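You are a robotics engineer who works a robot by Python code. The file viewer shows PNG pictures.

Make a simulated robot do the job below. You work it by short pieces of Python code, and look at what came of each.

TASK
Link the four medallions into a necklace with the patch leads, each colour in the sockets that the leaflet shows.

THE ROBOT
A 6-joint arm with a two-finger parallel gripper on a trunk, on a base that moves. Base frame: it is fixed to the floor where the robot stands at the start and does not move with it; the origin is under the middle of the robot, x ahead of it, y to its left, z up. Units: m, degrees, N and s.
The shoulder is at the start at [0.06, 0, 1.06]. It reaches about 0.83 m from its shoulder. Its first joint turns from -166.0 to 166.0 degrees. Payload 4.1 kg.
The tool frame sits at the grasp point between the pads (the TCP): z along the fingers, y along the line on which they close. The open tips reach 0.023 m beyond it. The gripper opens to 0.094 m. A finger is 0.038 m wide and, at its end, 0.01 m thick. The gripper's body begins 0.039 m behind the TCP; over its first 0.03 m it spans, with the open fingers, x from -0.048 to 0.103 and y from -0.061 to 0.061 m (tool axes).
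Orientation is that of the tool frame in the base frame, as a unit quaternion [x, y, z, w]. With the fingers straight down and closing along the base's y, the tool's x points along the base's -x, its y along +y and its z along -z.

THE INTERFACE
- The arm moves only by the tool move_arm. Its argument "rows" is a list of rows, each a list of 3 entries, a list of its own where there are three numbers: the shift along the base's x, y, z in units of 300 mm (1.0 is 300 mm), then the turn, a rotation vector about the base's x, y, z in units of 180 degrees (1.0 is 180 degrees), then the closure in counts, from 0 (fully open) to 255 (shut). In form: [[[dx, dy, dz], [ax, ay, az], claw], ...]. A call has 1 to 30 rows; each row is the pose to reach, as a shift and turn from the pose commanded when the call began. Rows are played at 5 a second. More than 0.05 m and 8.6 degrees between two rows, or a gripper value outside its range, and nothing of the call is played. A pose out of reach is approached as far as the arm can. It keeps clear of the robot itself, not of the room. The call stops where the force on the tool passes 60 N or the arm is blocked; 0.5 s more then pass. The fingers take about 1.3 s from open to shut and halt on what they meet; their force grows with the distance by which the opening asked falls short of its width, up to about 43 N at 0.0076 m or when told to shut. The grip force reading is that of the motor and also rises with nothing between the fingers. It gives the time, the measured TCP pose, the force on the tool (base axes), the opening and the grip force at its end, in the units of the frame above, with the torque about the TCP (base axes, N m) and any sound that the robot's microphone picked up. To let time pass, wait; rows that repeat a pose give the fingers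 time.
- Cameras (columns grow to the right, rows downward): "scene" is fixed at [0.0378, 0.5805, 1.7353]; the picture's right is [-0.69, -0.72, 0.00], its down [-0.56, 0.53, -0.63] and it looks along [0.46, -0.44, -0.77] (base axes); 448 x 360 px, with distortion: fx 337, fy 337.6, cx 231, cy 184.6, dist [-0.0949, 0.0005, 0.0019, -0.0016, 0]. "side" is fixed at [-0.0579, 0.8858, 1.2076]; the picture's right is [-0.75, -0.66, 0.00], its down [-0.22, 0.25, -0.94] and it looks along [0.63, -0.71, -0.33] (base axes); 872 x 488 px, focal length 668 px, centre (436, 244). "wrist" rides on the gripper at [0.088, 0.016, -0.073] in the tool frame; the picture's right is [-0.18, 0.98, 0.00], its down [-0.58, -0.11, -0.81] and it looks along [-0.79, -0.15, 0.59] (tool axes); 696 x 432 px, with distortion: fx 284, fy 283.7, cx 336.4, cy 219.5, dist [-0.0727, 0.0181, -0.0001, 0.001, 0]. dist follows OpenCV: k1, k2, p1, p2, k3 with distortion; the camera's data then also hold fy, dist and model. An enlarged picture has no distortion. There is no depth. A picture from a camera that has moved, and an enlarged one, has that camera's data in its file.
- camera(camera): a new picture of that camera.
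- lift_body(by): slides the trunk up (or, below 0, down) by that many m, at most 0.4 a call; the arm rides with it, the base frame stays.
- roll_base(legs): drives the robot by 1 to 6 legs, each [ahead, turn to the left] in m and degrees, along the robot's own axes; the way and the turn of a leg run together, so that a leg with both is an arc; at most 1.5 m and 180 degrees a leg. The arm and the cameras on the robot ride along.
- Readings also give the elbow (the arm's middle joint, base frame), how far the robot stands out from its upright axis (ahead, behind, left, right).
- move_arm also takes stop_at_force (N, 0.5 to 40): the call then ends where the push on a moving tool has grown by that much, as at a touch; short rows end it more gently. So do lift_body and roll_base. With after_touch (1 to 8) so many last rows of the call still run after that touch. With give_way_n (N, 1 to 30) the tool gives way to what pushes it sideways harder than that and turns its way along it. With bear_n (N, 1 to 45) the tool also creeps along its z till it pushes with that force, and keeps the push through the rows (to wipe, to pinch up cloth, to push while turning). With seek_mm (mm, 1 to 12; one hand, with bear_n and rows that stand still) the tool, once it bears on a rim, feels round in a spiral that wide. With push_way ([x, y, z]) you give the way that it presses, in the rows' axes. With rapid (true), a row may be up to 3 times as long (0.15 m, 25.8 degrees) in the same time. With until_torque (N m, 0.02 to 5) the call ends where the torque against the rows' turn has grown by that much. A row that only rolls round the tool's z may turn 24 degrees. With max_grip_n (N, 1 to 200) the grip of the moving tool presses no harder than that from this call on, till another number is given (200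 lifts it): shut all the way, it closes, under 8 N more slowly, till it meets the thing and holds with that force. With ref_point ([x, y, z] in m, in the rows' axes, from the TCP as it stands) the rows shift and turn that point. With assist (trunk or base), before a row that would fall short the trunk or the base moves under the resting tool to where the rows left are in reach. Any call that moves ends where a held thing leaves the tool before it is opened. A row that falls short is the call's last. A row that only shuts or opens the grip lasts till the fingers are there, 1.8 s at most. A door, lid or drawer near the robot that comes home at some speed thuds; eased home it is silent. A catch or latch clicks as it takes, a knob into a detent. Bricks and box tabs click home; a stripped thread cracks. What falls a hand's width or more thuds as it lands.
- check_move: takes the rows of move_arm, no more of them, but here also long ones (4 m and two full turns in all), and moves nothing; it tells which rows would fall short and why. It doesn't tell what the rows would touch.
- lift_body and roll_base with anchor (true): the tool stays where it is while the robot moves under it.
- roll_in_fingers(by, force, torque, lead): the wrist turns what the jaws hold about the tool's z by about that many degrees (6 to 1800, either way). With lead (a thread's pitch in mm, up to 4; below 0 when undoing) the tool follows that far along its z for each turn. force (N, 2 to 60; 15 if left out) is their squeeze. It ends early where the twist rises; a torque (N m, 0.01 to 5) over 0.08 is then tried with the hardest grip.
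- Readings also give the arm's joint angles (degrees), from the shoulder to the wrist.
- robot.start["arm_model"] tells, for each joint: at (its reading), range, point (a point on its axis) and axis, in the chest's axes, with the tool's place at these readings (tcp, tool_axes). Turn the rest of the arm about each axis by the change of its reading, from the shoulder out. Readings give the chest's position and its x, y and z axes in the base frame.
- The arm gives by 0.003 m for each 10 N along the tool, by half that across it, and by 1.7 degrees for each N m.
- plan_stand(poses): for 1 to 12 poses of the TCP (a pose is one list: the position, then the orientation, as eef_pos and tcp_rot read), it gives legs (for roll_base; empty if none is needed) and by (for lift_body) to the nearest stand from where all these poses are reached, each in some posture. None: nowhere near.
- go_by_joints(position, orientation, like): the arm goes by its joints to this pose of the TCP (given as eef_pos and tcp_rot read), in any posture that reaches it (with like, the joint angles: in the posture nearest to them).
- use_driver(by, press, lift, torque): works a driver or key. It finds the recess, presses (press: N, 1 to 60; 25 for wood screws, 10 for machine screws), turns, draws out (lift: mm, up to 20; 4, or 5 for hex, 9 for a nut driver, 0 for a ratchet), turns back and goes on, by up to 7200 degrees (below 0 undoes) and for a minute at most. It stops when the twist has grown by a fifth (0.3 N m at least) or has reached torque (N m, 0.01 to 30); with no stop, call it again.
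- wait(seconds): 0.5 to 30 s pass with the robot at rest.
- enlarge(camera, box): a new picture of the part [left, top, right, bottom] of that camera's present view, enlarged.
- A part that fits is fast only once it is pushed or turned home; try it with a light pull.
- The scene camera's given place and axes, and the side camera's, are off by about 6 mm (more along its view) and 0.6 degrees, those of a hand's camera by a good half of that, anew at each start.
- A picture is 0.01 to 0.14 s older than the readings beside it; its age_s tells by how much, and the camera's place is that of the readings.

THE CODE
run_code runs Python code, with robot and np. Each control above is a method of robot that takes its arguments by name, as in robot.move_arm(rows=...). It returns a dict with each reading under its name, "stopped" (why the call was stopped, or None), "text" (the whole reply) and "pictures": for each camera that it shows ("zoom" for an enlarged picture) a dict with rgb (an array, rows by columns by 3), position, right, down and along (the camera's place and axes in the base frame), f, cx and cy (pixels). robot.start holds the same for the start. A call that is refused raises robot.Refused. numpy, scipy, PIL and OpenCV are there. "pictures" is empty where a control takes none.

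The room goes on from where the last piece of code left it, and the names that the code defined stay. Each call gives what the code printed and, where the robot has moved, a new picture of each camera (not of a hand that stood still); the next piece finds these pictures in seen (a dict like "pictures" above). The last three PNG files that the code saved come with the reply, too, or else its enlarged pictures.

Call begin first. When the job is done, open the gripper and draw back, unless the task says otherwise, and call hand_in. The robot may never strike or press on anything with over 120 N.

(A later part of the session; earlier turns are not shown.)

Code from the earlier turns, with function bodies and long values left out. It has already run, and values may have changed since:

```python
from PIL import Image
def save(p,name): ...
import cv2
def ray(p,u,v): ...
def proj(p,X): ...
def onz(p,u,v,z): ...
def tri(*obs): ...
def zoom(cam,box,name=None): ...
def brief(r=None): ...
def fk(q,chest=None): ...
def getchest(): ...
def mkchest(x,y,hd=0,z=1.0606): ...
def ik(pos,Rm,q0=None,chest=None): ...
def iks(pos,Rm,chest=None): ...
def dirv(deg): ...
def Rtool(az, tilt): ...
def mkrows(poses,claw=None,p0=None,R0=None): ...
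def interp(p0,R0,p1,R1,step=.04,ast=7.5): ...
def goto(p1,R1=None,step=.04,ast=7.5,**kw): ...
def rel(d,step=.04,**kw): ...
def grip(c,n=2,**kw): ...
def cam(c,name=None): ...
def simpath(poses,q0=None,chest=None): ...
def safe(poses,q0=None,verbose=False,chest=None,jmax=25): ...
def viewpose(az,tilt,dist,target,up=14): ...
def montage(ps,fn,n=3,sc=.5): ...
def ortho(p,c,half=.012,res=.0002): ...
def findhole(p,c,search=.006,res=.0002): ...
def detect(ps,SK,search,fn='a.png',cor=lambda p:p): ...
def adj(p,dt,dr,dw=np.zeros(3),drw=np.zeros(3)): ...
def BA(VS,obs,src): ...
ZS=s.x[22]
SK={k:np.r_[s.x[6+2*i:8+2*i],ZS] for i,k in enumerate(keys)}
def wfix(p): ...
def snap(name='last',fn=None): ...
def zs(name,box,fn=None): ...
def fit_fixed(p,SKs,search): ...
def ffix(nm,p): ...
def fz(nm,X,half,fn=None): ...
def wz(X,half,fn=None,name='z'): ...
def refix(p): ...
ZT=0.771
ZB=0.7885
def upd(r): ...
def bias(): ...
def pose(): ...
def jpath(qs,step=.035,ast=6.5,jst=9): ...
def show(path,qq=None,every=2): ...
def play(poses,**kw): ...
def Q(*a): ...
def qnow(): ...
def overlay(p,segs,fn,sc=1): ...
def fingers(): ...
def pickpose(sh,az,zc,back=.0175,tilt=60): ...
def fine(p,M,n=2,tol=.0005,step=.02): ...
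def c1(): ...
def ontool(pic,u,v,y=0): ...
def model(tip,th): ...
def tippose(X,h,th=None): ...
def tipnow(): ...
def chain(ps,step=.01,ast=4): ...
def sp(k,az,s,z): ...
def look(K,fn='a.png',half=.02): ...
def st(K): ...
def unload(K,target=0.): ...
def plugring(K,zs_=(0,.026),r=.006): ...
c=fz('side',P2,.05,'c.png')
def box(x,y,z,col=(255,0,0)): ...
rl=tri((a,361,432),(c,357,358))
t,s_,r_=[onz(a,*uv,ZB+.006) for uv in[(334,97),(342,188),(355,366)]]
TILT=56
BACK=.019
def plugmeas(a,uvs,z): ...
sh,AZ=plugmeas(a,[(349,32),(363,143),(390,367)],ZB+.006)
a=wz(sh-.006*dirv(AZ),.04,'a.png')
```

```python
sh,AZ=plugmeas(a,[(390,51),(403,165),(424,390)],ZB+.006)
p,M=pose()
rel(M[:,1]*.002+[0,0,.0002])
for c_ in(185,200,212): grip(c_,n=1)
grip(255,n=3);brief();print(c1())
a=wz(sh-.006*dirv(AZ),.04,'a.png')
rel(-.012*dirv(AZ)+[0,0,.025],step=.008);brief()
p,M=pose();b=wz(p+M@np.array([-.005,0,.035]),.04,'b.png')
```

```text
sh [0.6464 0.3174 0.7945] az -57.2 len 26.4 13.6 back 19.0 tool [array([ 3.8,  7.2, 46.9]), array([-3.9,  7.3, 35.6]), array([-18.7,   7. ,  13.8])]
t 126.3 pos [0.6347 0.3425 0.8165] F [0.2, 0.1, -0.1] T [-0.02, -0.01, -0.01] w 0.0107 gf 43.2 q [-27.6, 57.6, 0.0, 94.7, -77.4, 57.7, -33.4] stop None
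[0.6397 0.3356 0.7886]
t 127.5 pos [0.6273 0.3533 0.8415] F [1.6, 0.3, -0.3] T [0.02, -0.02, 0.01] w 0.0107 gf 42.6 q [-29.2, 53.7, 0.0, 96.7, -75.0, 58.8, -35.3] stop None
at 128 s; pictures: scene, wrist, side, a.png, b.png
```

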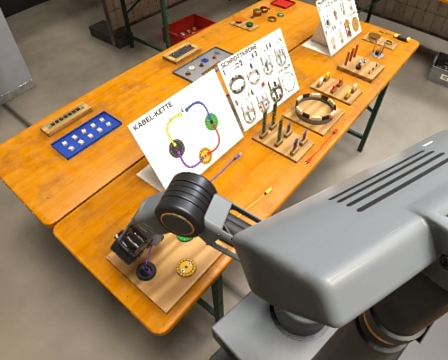

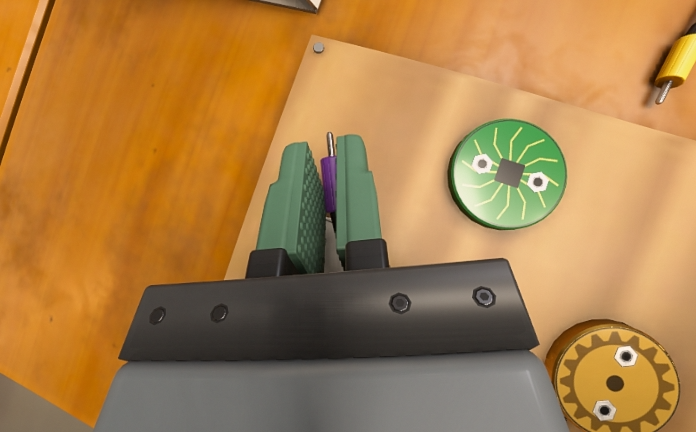

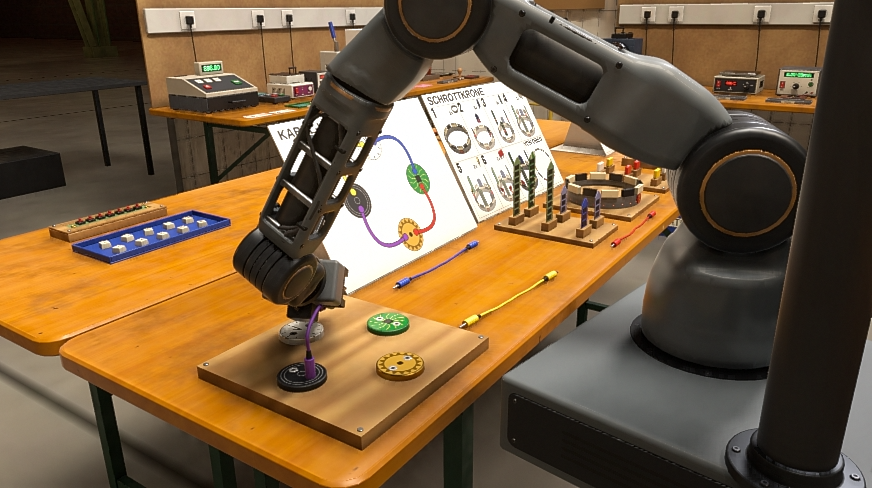

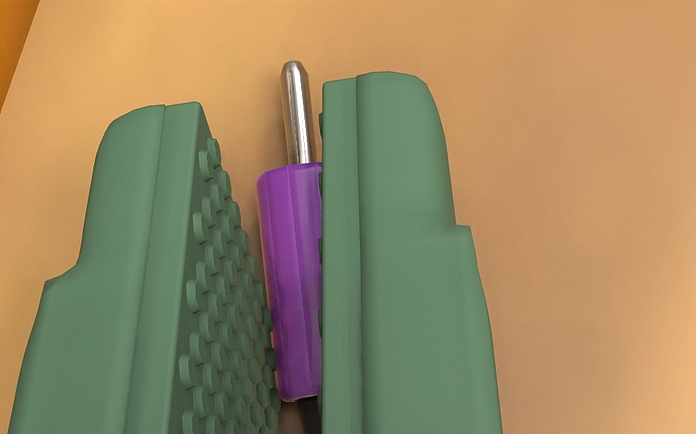

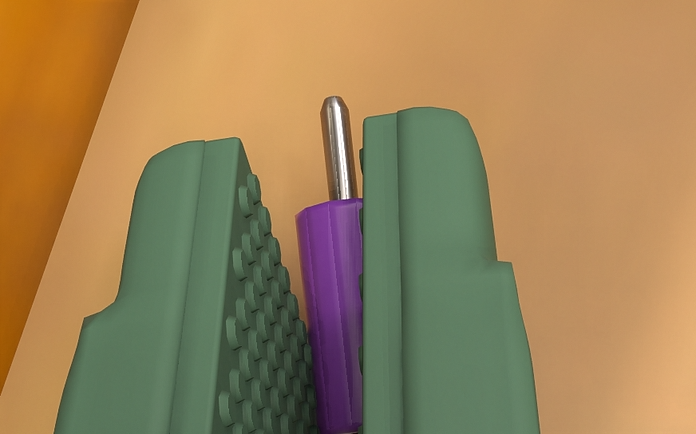

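```python
TIP=np.array([.0038,-.0003,.047]);TH=34
def axis(): return np.array([np.sin(np.radians(TH)),0,np.cos(np.radians(TH))])
def relief(p,M): return p+M@(TIP-.0495*axis())
def atrel(X,az,tilt):
    M=Rtool(az,tilt);return np.array(X,float)-M@(TIP-.0495*axis()),M
def slack(path,K1): return [int(1000*np.linalg.norm(relief(p,M)-SK[K1]-[0,0,.036])) for p,M in path]
print(relief(*pose()))
path=chain([atrel([.595,.375,.865],-62,25),atrel([.565,.375,.885],-90,-5),atrel([.545,.37,.885],-128,-34)],step=.015,ast=5)
print(safe(path),slack(path,'Kp'));play(path,stop_at_force=6);brief()
p,M=pose()
b=fz('side',p+M@np.array([-.01,0,.025]),.06,'b.png');a=wz(p+M@np.array([-.005,0,.03]),.035,'a.png')
```

```text
[0.6241 0.3614 0.8193]
(True, array([  -4.5817,   26.9945,    0.    ,  130.9074,   94.914 ,   24.6042,
       -137.9017]), np.float64(11.853329046958237)) [136, 132, 127, 124, 120, 117, 115, 113, 112, 110, 109, 108, 108, 107, 107, 107, 107, 106, 105, 105, 105, 105, 105, 105, 105, 106]
t 133.6 pos [0.5329 0.3497 0.8755] F [0.7, -0.2, 0.0] T [-0.02, 0.01, 0.01] w 0.0107 gf 43.1 q [-4.0, 27.3, 0.0, 130.7, 95.0, 25.0, -138.2] stop None
at 134 s; pictures: scene, wrist, side, b.png, a.png
```

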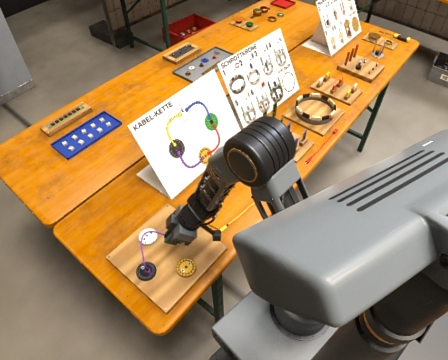

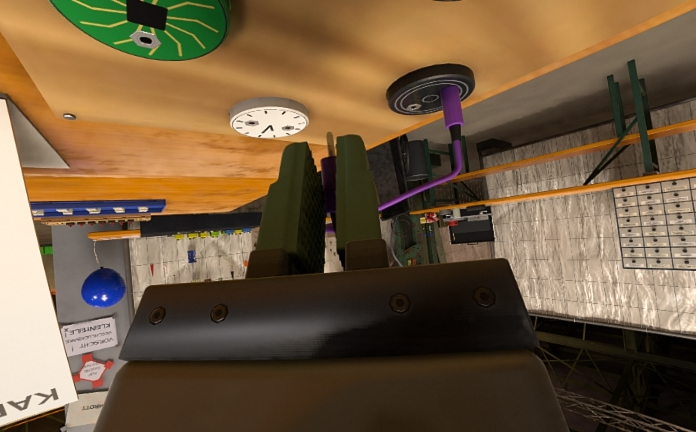

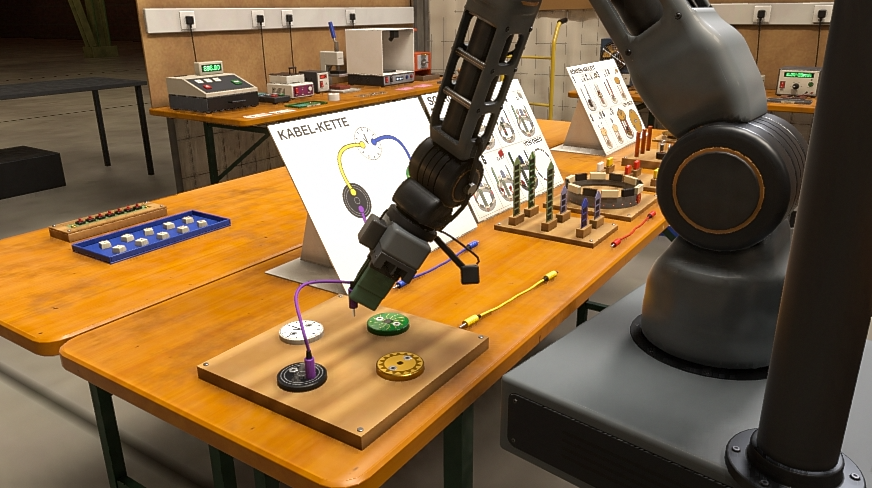

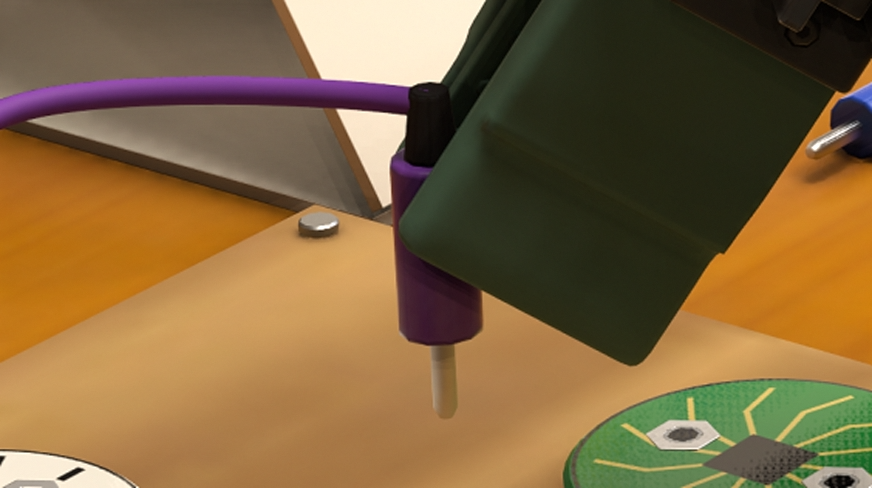

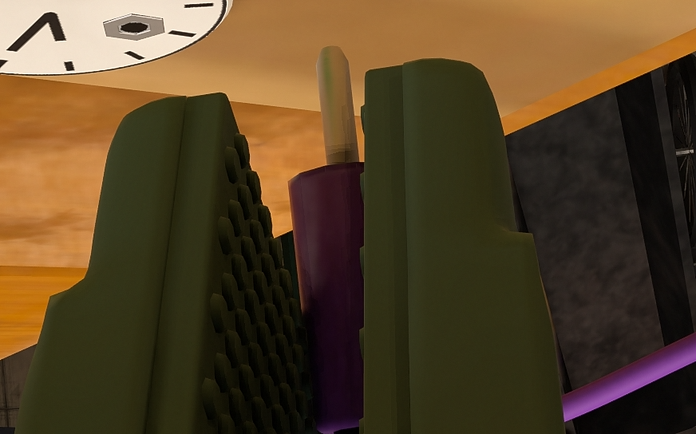

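```python
def measure(a,uva,b,uvt,uvr):
    p,M=pose();X,e=tri((a,*uva),(b,*uvt));tp=M.T@(X-p)
    t=ontool(b,*uvt,tp[1]);r_=ontool(b,*uvr,0);th=np.degrees(np.arctan2((t-r_)[0],(t-r_)[2]))
    print('tip',tp*1000,e,'theta',th,'len',np.linalg.norm(t-r_));return tp,th
tp,th=measure(a,(332,48),b,(445,417),(429,88))
print(ontool(a,332,48,tp[1])*1000, ontool(b,440,335,-.0005)*1000, ontool(b,443,345,-.0005)*1000)
```

```text
tip [ 3.9474  0.088  46.4864] [0.0001, 0.0001] theta 33.91040992664563 len 0.04963469570642923
[ 4.0807  0.088  46.1326] [-2.9187 -0.5    36.4196] [-1.7619 -0.5    37.5176]
at 134 s; pictures: none, as the robot has not moved
```

```python
TIP=np.array([.004,0.0,.0464]);TH=34;K='Ep';H=138
path=chain([atrel([.52,.375,.885],-150,-8),atrel([.495,.38,.885],165,-8),tippose(SK[K]+[0,0,.025],H)],step=.015,ast=5)
print(safe(path),slack(path,'Kp'));r=play(path,stop_at_force=6);brief()
if not r['stopped']:
    fine(*tippose(SK[K]+[0,0,.004],H),n=1,step=.006);upd(robot.wait(seconds=.5));st(K)
    a=look(K)
```

```text
(True, array([-42.5323,  28.0091,   0.    , 133.8136, -69.8588,  36.3222,
       148.4075]), np.float64(23.624358839830606)) [106, 104, 103, 102, 101, 100, 99, 99, 98, 98, 98, 98, 98, 98, 98, 98, 99, 99, 99, 100, 101, 102, 103, 104, 106]
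t 139.2 pos [0.4449 0.3993 0.8622] F [-0.7, 0.5, -0.3] T [0.03, -0.03, 0.0] w 0.0107 gf 42.7 q [-42.9, 28.2, 0.0, 133.7, -70.2, 36.4, 148.9] stop None
err mm [ 0.73 -0.11  0.61] deg 0.18
tip-sock mm [ 0.63 -0.15  4.62] F [0.5, 0.1, 0.7] T [0.01, -0.01, 0.0] w 0.0107 []
at 141 s; pictures: scene, wrist, side, a.png
```

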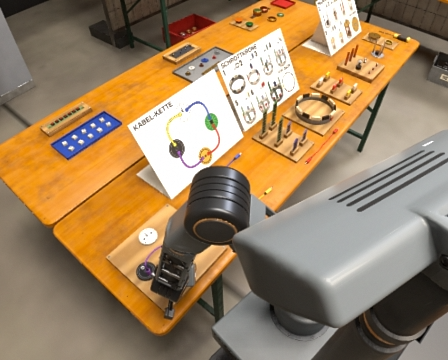

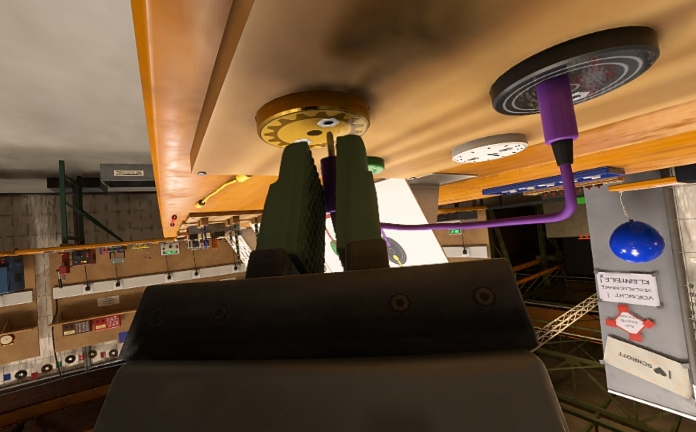

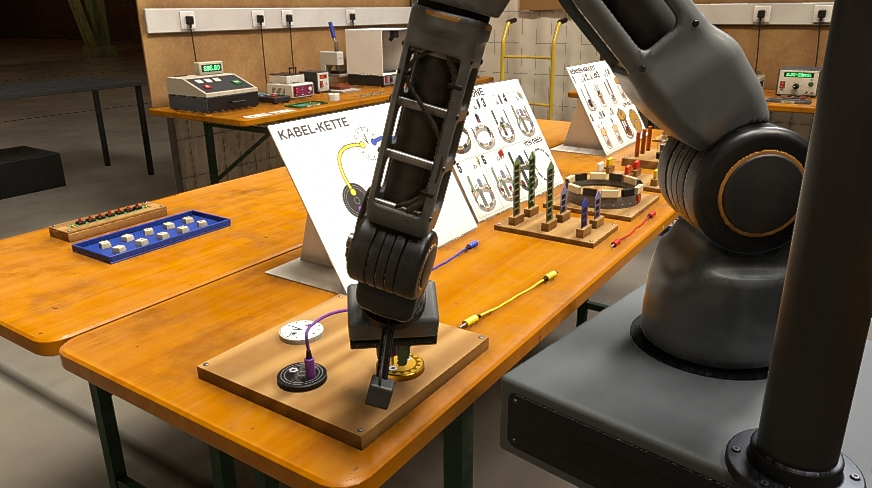

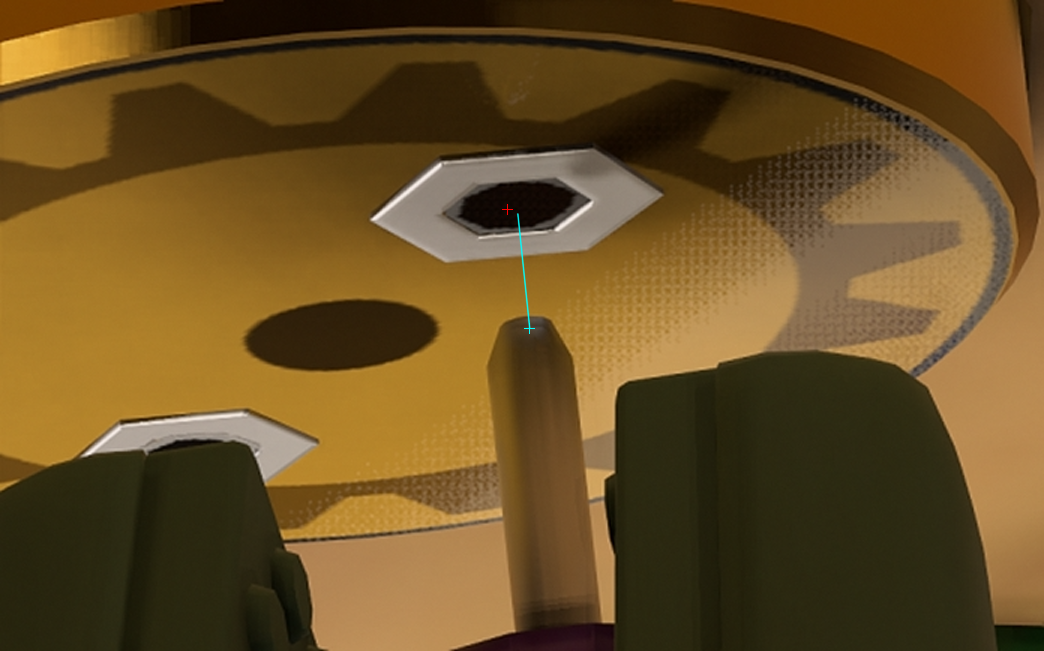

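```python
def enter(K):
    d=-(tipnow()[2]-ZS)-.0045
    r=rel([0,0,d],step=.001,stop_at_force=4);st(K);return r
def home(K,Fmax=16):
    for i in range(14):
        dep=tipnow()[2]-ZS
        r=rel([0,0,-.003 if dep>-.011 else -.0012],step=.001 if dep>-.011 else .0006);st(K)
        if r['wrist_force'][2]>Fmax or r['stopped']:break
r=enter(K)
if tipnow()[2]-ZS<-.0025: home(K)
a=look(K)
```

```text
tip-sock mm [ 0.67 -0.   -4.13] F [-0.6, 0.9, 3.0] T [0.0, 0.0, 0.02] w 0.0107 []
tip-sock mm [ 1.06  0.12 -7.47] F [-0.6, -1.2, 3.5] T [-0.01, -0.03, -0.02] w 0.0107 []
tip-sock mm [ 1.14  0.36 -8.4 ] F [-1.0, -1.6, 6.7] T [-0.18, -0.09, -0.02] w 0.0107 []
tip-sock mm [  0.71   0.   -10.24] F [0.2, -0.8, 13.2] T [-0.24, -0.2, -0.04] w 0.0107 []
tip-sock mm [  1.09   0.18 -13.96] F [1.1, -1.2, 9.1] T [-0.19, -0.15, -0.01] w 0.0107 ['heard: snap']
tip-sock mm [  0.72  -0.36 -14.54] F [-0.5, -0.4, 11.1] T [-0.21, -0.2, -0.06] w 0.0107 []
tip-sock mm [  0.69   0.28 -13.23] F [-0.1, -1.6, 16.9] T [-0.26, -0.26, -0.05] w 0.0107 []
at 148 s; pictures: scene, wrist, side, a.png
```

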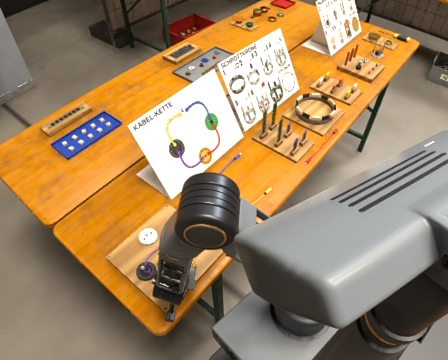

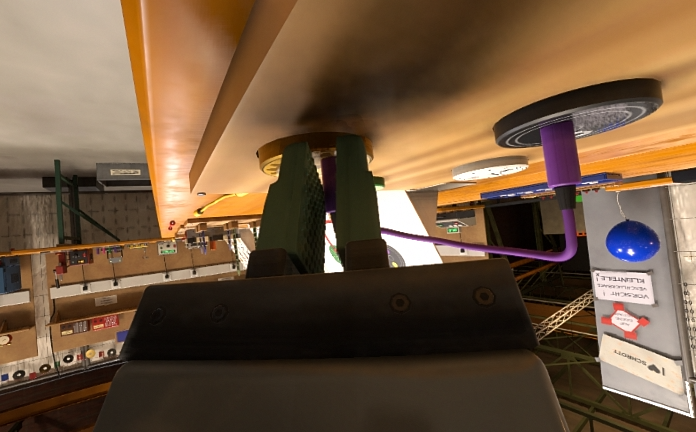

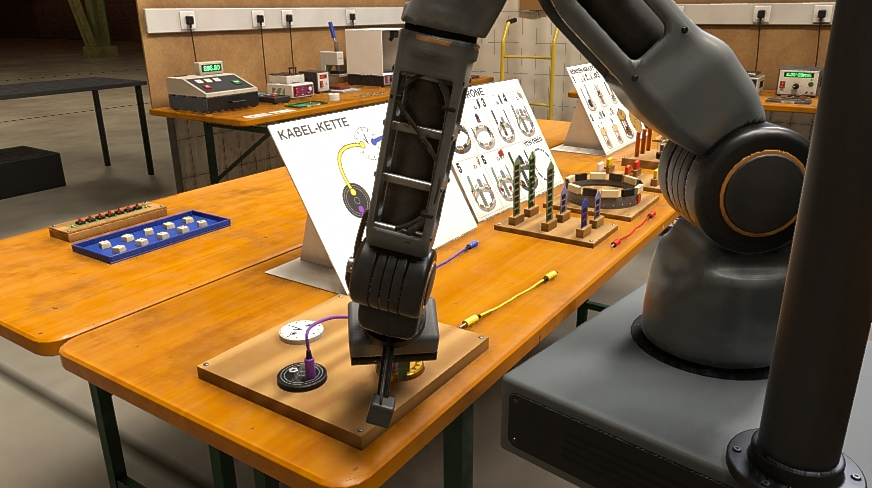

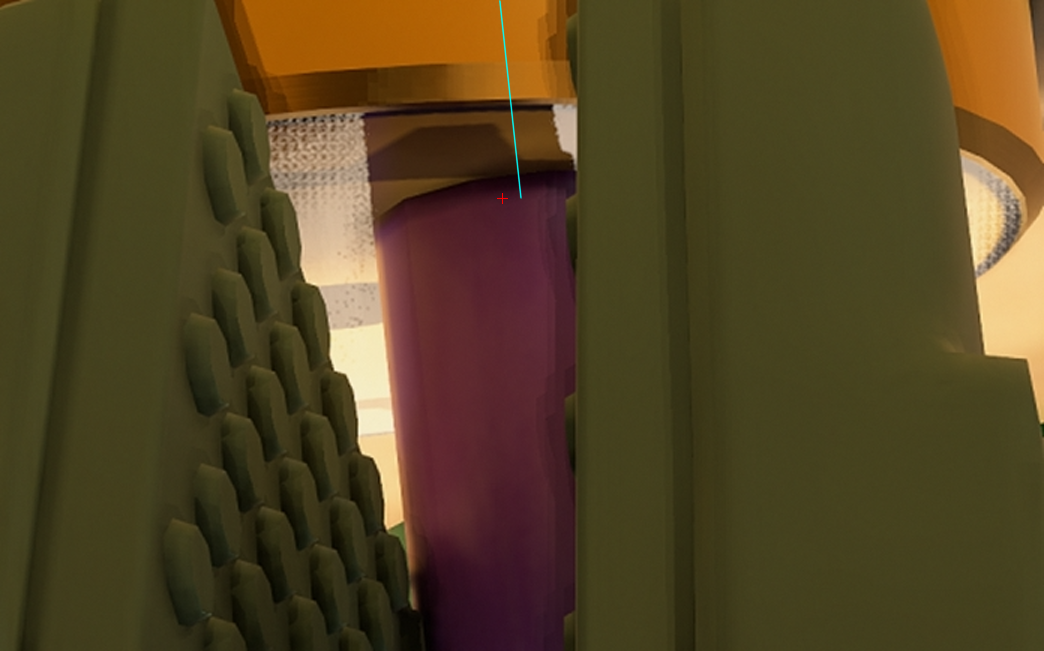

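```python
ims=[zs('t',[300,125,370,170])]
rel([0,0,.003],step=.001);st(K)
for i in range(7):
    rel([0,0,.001],step=.001);r=upd(robot.wait(seconds=.5));st(K);ims.append(zs('t',[300,125,370,170]))
    if r['wrist_force'][2]<-2 or tipnow()[2]-ZS>-.0115:break
montage(ims,'a.png',3,.6)
```

```text
tip-sock mm [  0.32  -0.26 -13.65] F [0.3, -2.1, 5.5] T [-0.09, -0.08, -0.02] w 0.0107 []
tip-sock mm [  0.     0.29 -13.82] F [-0.5, -0.5, 3.8] T [-0.06, -0.09, -0.03] w 0.0107 []
tip-sock mm [  0.1    0.9  -13.59] F [0.0, -0.1, -1.0] T [-0.04, -0.02, 0.0] w 0.0107 []
tip-sock mm [ -0.46   0.12 -13.55] F [0.1, -0.2, -1.4] T [0.05, -0.02, 0.03] w 0.0107 []
tip-sock mm [  0.04   0.47 -12.4 ] F [0.5, -0.3, -0.9] T [0.0, 0.03, 0.01] w 0.0107 []
tip-sock mm [  0.29   0.44 -11.73] F [-0.5, -0.1, -0.6] T [0.01, 0.04, -0.04] w 0.0107 []
tip-sock mm [ 0.3   0.68 -9.83] F [-0.4, -0.4, 0.3] T [0.02, 0.01, 0.02] w 0.0107 []
at 155 s; pictures: scene, wrist, side, a.png
```

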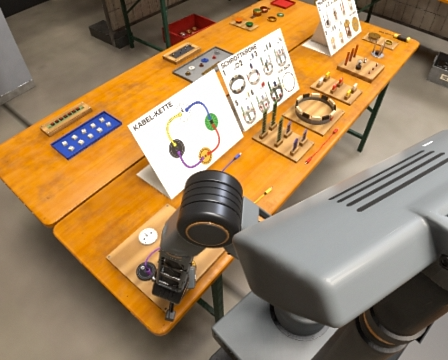

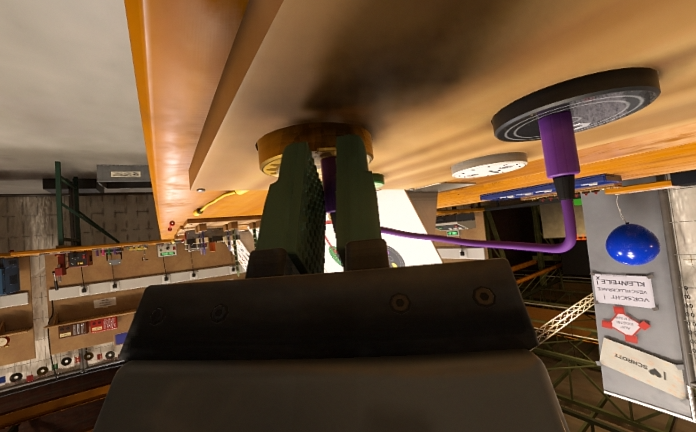

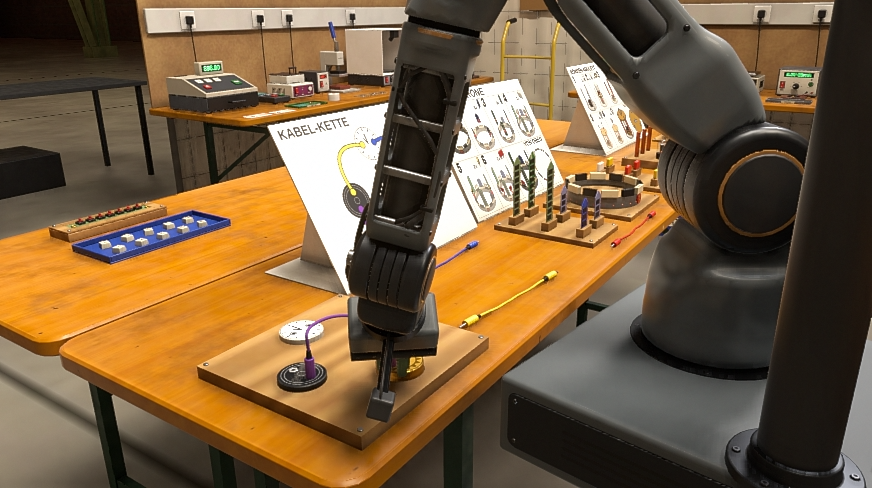

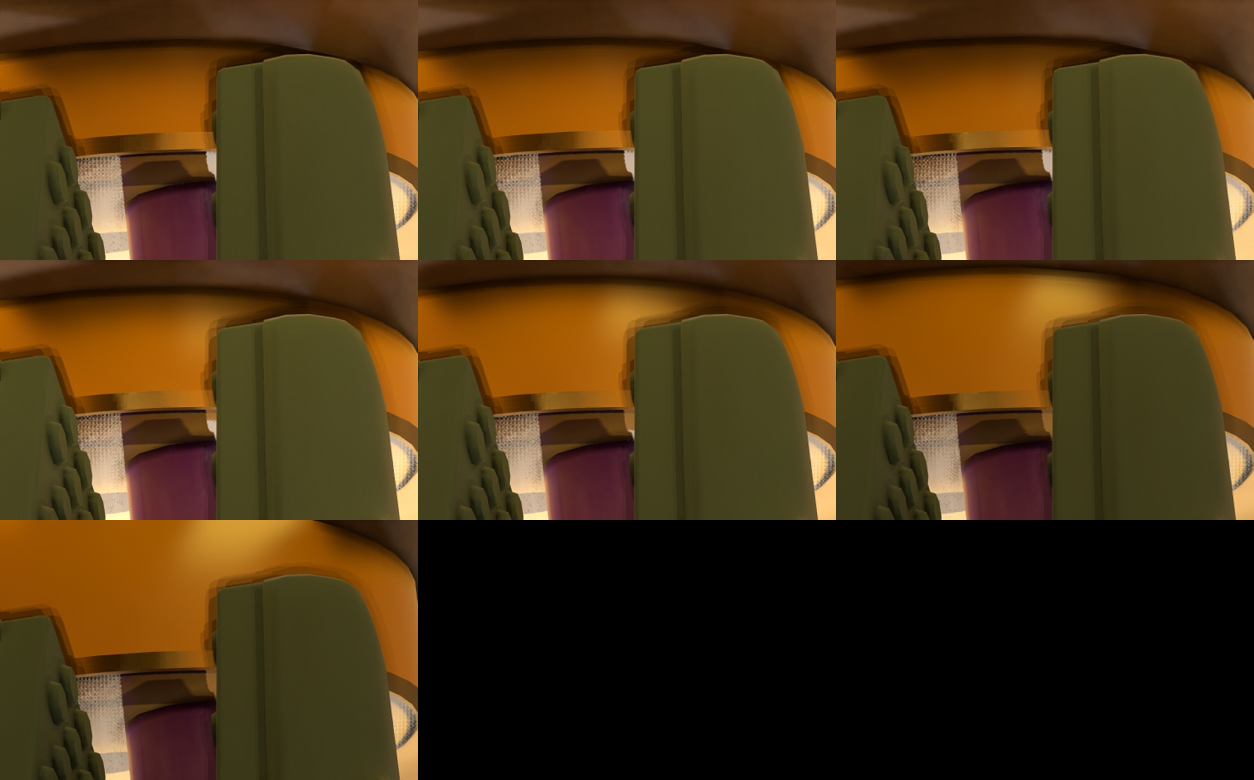

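```python
r=rel([0,0,-.007],step=.001,stop_at_force=4);st(K)
ims=[ims[0],zs('t',[300,125,370,170])];montage(ims,'a.png',2,.8)
```

```text
STOPPED stopped in row 6: the force on the tool changed by as much as was asked; the commanded pose now lies on the row's line, as far along as the tool got
tip-sock mm [  0.13   0.82 -13.67] F [0.3, 0.0, -0.2] T [-0.03, 0.01, -0.03] w 0.0107 []
at 157 s; pictures: scene, wrist, side, a.png
```

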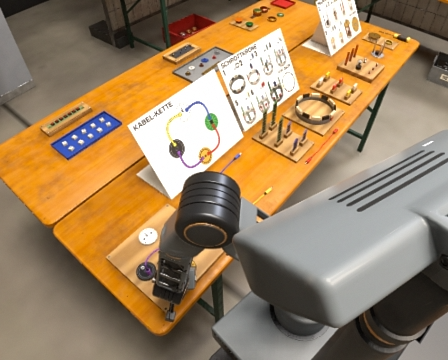

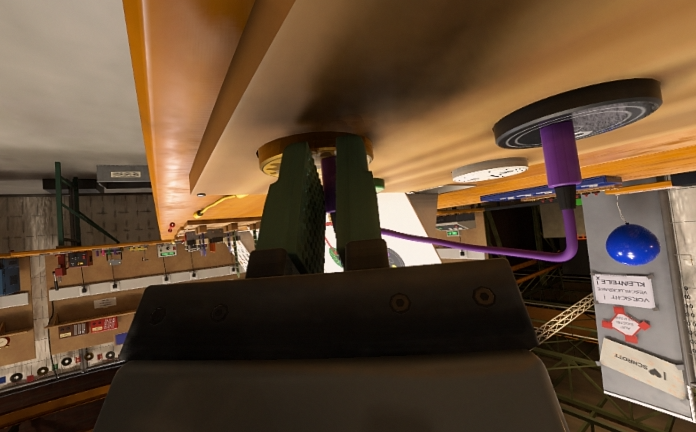

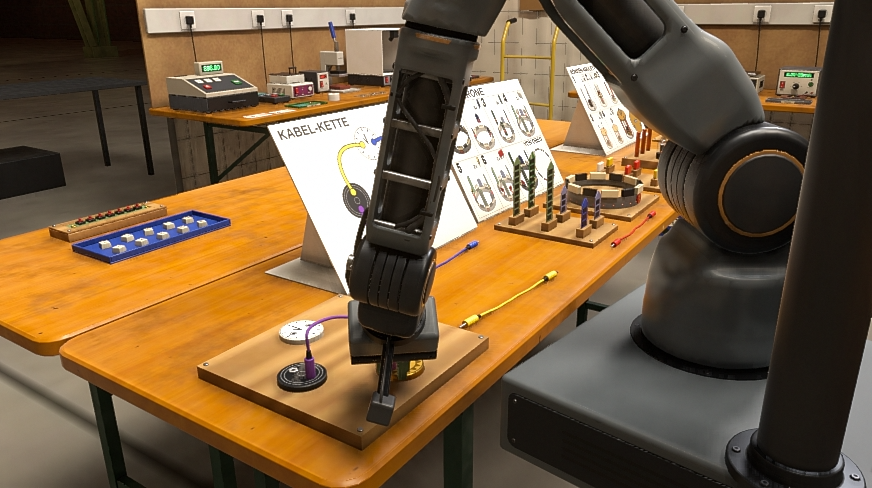

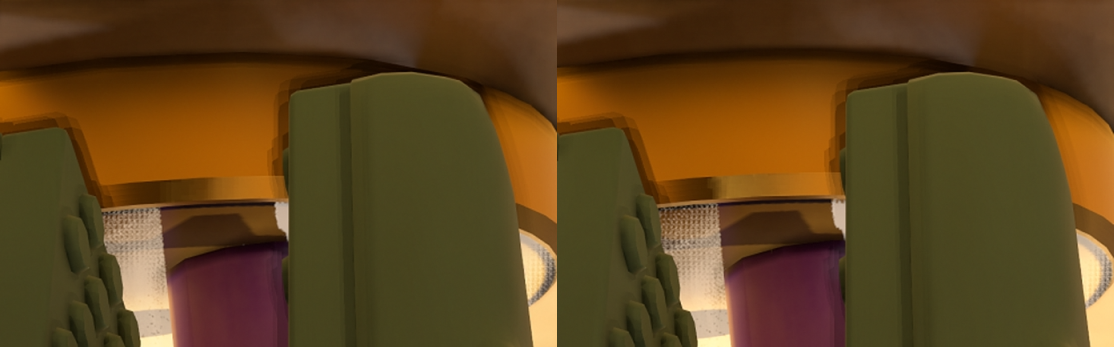

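```python
def release(H):
    grip(195,n=2)
    rel(.018*dirv(H)+[0,0,.010],step=.005);rel(.03*dirv(H)+[0,0,.08],step=.015);brief()
release(H)
path=chain([(np.array([.47,.36,.99]),Rtool(130,0)),(np.array([.49,.24,.96]),Rtool(100,35))],step=.03,ast=6);print(safe(path));play(path);brief()
def sockcheck(ks,fn='c.png',cams=('side','scene')):
    rows=[];out={}
    for nm in cams:
        row=[]
        for k in ks:
            p=fz(nm,SK[k],.07 if nm=='side' else .12);X,s,im,ij=findhole(p,SK[k],.008);im=im.copy();cv2.drawMarker(im,ij,(255,0,0),cv2.MARKER_CROSS,8);row.append(im)
            print(nm,k,((X-SK[k])*1000).round(1),round(s));out[nm,k]=X
        rows.append(np.hstack(row))
    Image.fromarray(np.vstack(rows)).save(fn);return out
sockcheck(['Ky','Er','Cy','Cb','Gb','Gr'])
b=fz('side',np.array([.53,.39,.82]),.16,'b.png')
```

```text
t 160.4 pos [0.4113 0.4297 0.9109] F [-0.1, 0.1, 0.3] T [0.03, -0.03, -0.02] w 0.0224 gf 0.0 q [-50.9, 18.7, 0.0, 134.8, -55.3, 43.0, 139.1] stop None
(True, array([ 16.0253,  20.6669,   0.    , 119.3417,  35.4199,  62.4046,
        40.4691]), np.float64(13.630939491970778))
t 163.6 pos [0.4914 0.2397 0.9591] F [0.5, 0.1, -0.1] T [-0.01, 0.02, 0.01] w 0.0224 gf 0.0 q [16.2, 21.0, 0.0, 119.0, 35.3, 62.6, 40.5] stop None
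side Ky [-0.6  0.   0. ] 155
side Er [0.4 0.2 0. ] 186
side Cy [-0.2  0.   0. ] 168
side Cb [-0.2  0.2  0. ] 148
side Gb [-0.2  0.   0. ] 134
side Gr [-0.2  0.   0. ] 174
scene Ky [-0.4  0.   0. ] 217
scene Er [0.2 0.2 0. ] 222
scene Cy [0.2 0.  0. ] 215
scene Cb [0.2 0.2 0. ] 219
scene Gb [0.  0.2 0. ] 192
scene Gr [0. 0. 0.] 194
at 164 s; pictures: scene, wrist, side, c.png, b.png
```

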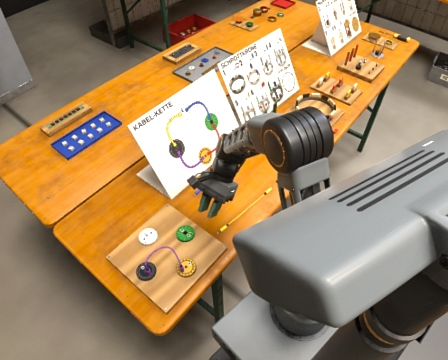

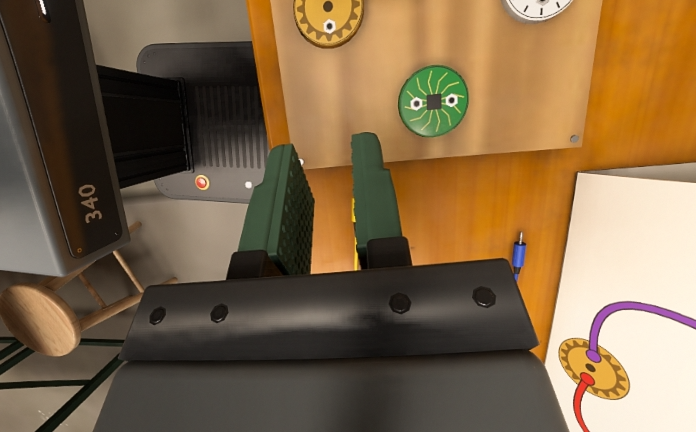

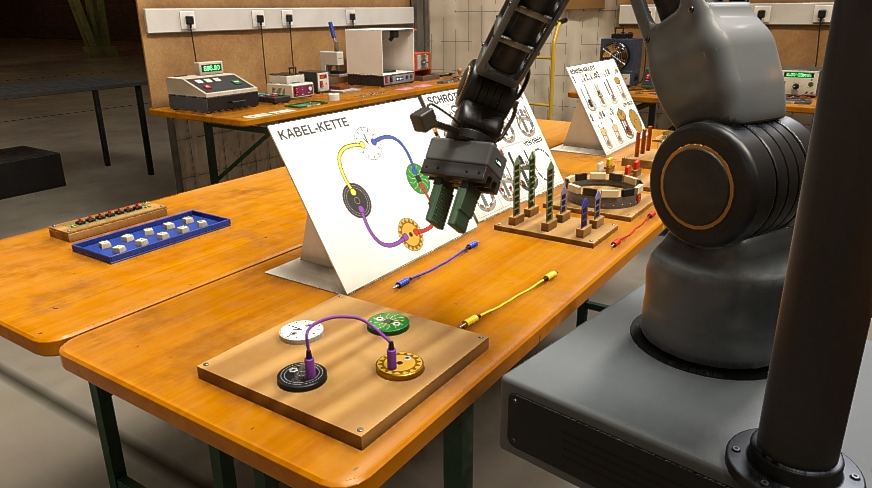

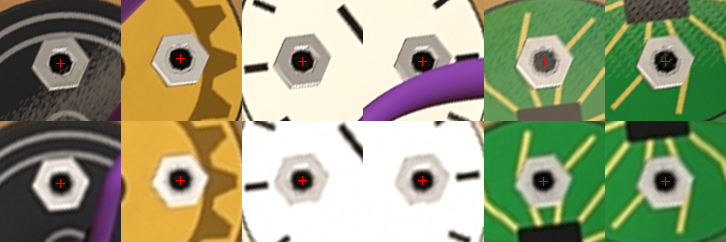

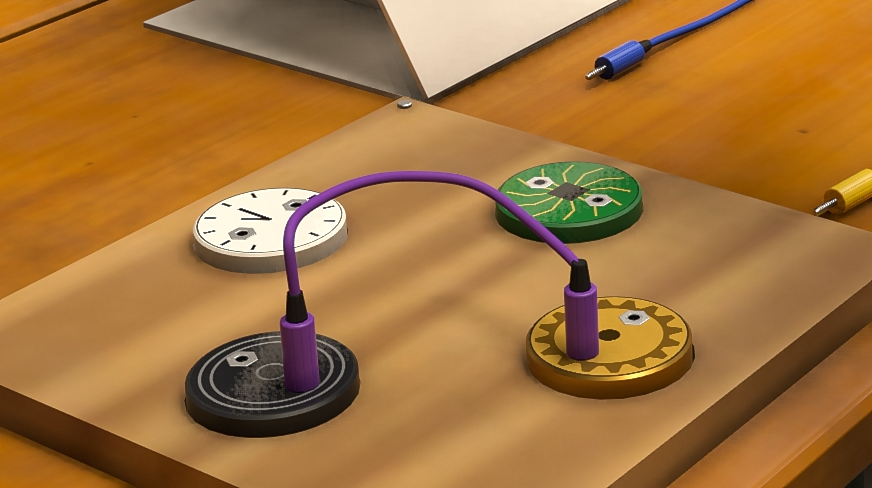

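```python
SK['Ky']=SK['Ky']+[-.0005,0,0];SK['Er']=SK['Er']+[.0003,.0002,0]
sh=np.array([0.4962,0.1985,ZT+.006]);AZ=91.3;TILT=60;BACK=.0175
grip(170)
path=chain([pickpose(sh,AZ,ZT+.08,BACK,TILT),pickpose(sh,AZ,ZT+.02,BACK,TILT)],step=.02,ast=5);print(safe(path));play(path);brief()
a=wz(sh-.006*dirv(AZ),.04,'a.png')
```

```text
(True, array([ 32.0557,  55.3141,   0.    , 103.4655,  48.8035,  73.0433,
        18.3252]), np.float64(4.515511232725963))
t 166.8 pos [0.4989 0.1694 0.818 ] F [0.4, 0.3, 1.3] T [0.02, 0.01, -0.02] w 0.0314 gf 0.0 q [32.2, 55.7, 0.0, 102.8, 48.5, 73.4, 18.4] stop None
at 167 s; pictures: scene, wrist, side, a.png
```

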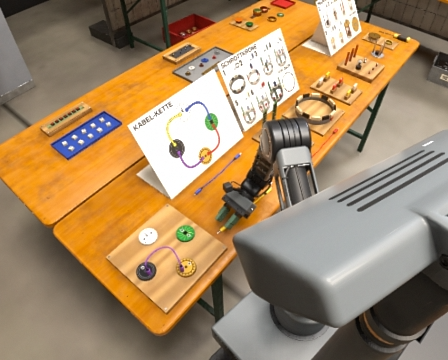

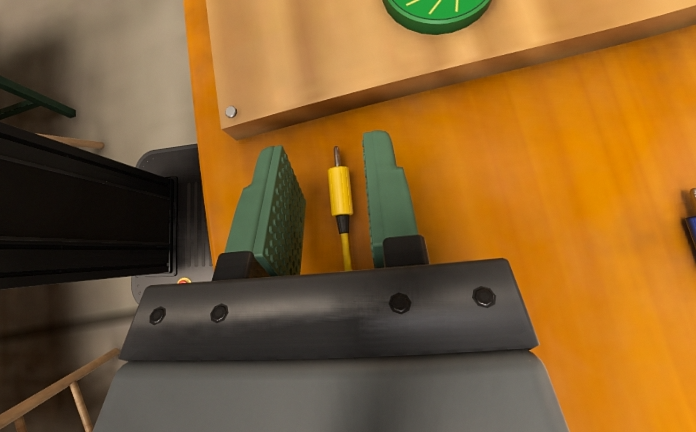

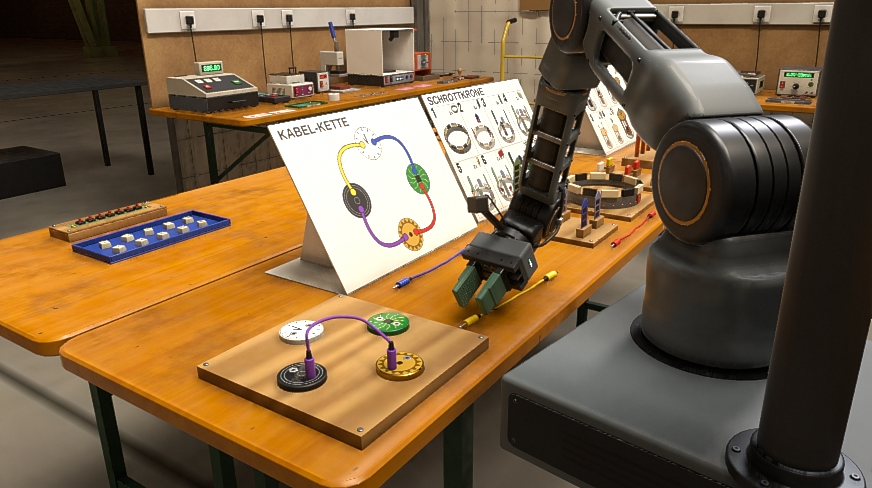

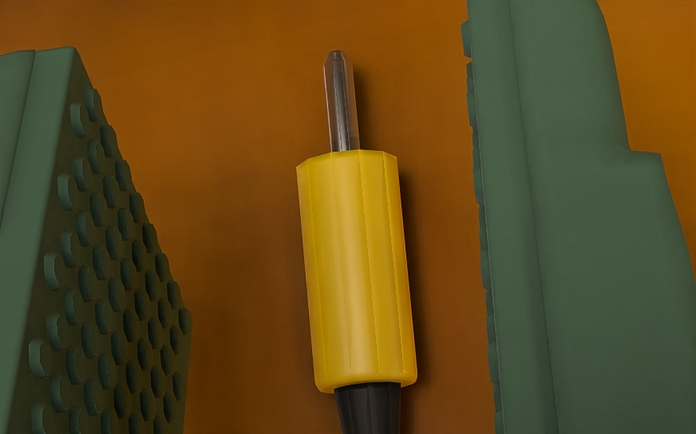

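```python
sh,AZ=plugmeas(a,[(337,51),(347,161),(366,386)],ZT+.006)
def touchdown(sh,AZ,zs_):
    goto(*pickpose(sh,AZ,zs_+.006,BACK,TILT),step=.005)
    goto(*pickpose(sh,AZ,zs_+.004,BACK,TILT),step=.002)
    r=rel([0,0,-.009],step=.001,stop_at_force=2.5);brief();print('c1',c1(),'back',(sh-c1())@dirv(AZ),'lat',(sh-c1())@dirv(AZ-90))
    return r
def shut():
    for c_ in(190,210): grip(c_,n=1)
    grip(255,n=3);brief();print(c1())
r=touchdown(sh,AZ,ZT)
p,M=pose();rel(dirv(AZ-90)*((sh-c1())@dirv(AZ-90))+[0,0,.0002])
shut()
p,M=pose();print('tip est',M.T@(sh+.0135*dirv(AZ)-p)*1000)
a=wz(sh-.006*dirv(AZ),.04,'a.png')
rel([0,0,.03],step=.01);brief()
p,M=pose();b=wz(p+M@np.array([-.005,0,.035]),.04,'b.png')
```

```text
sh [0.4967 0.1994 0.777 ] az 91.0 len 26.5 13.3 back 19.6 tool [array([-14.6,  -0. ,  58.5]), array([-21.2,  -0.1,  46.9]), array([-34.4,  -0.4,  24. ])]
STOPPED stopped in row 8: the force on the tool changed by as much as was asked; the commanded pose now lies on the row's line, as far along as the tool got
t 170.5 pos [0.497  0.1718 0.7992] F [-0.1, -0.1, 0.8] T [-0.01, 0.02, -0.02] w 0.0314 gf 0.0 q [32.0, 58.7, 0.0, 101.8, 49.5, 71.9, 17.1] stop stopped in row 8: the force on the tool changed by as much as was asked; the commanded pose now lies on the row's line, as far along as the tool got
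c1 [0.4966 0.1828 0.7706] back 0.016638197026104286 lat 0.00042070438054330996
t 173.8 pos [0.4986 0.1716 0.7982] F [0.8, -0.8, 0.3] T [0.02, -0.02, 0.01] w 0.0105 gf 43.5 q [31.9, 58.6, 0.0, 101.6, 49.3, 71.8, 17.7] stop None
[0.4977 0.182  0.771 ]
tip est [ 1.7939 -0.7424 46.6524]
t 174.8 pos [0.4982 0.1717 0.828 ] F [0.4, -0.7, -0.4] T [0.0, 0.01, 0.0] w 0.0105 gf 42.8 q [31.9, 53.8, 0.0, 104.2, 48.7, 73.2, 19.5] stop None
at 175 s; pictures: scene, wrist, side, a.png, b.png
```

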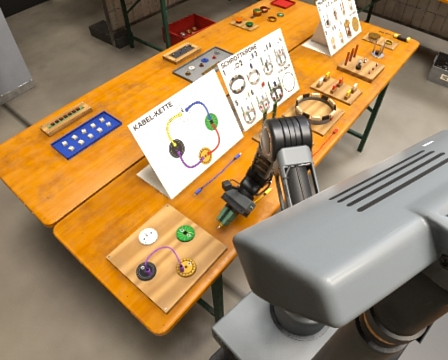

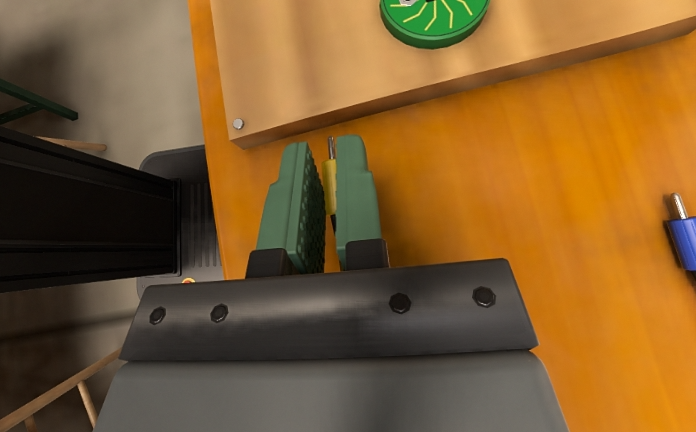

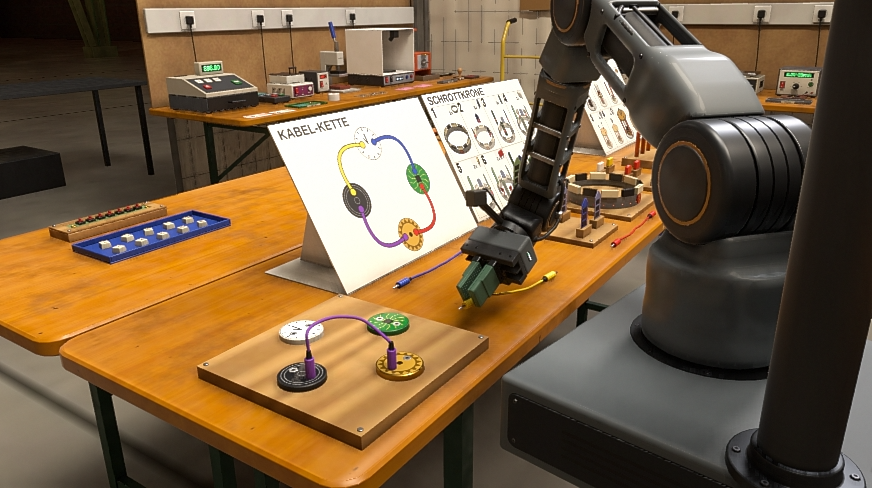

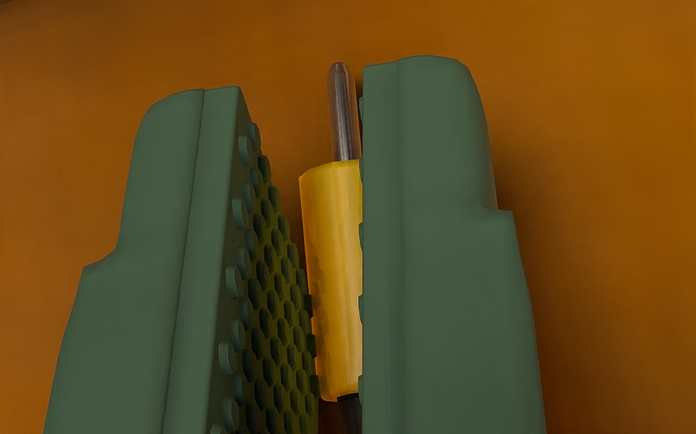

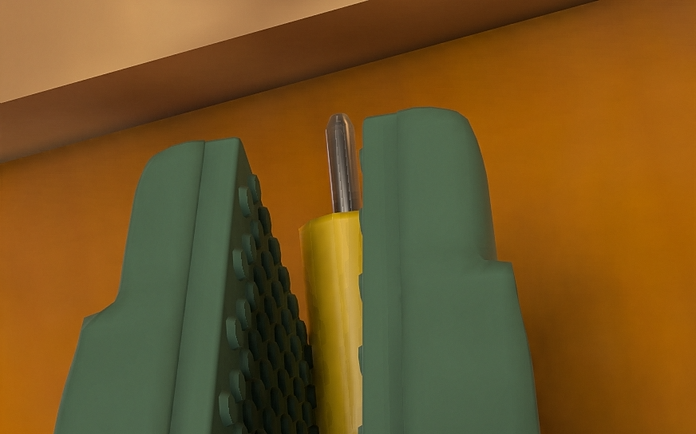

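```python
TIP=np.array([.001,-.0003,.046]);TH=30
path=chain([(np.array([.50,.13,.93]),Rtool(91,40)),(np.array([.51,.09,1.04]),Rtool(91,10)),(np.array([.55,.2,1.04]),Rtool(85,-10)),tippose([.59,.315,.965],70)],step=.02,ast=4)
print(safe(path));play(path);r=upd(robot.wait(seconds=2));brief()
p,M=pose()
b=fz('side',p+M@np.array([-.01,0,.025]),.06,'b.png');a=wz(p+M@np.array([-.005,0,.03]),.035,'a.png')
```

```text
(True, array([-19.346 ,  35.4017,   0.    ,  84.2729, -23.1956,  81.0278,
       136.7974]), np.float64(7.079860567052307))
t 182.9 pos [0.5966 0.3345 1.006 ] F [-0.6, -0.2, -0.1] T [-0.01, -0.01, 0.0] w 0.0105 gf 42.6 q [-19.3, 34.9, 0.0, 85.1, -23.6, 80.3, 136.6] stop None
at 184 s; pictures: scene, wrist, side, b.png, a.png
```

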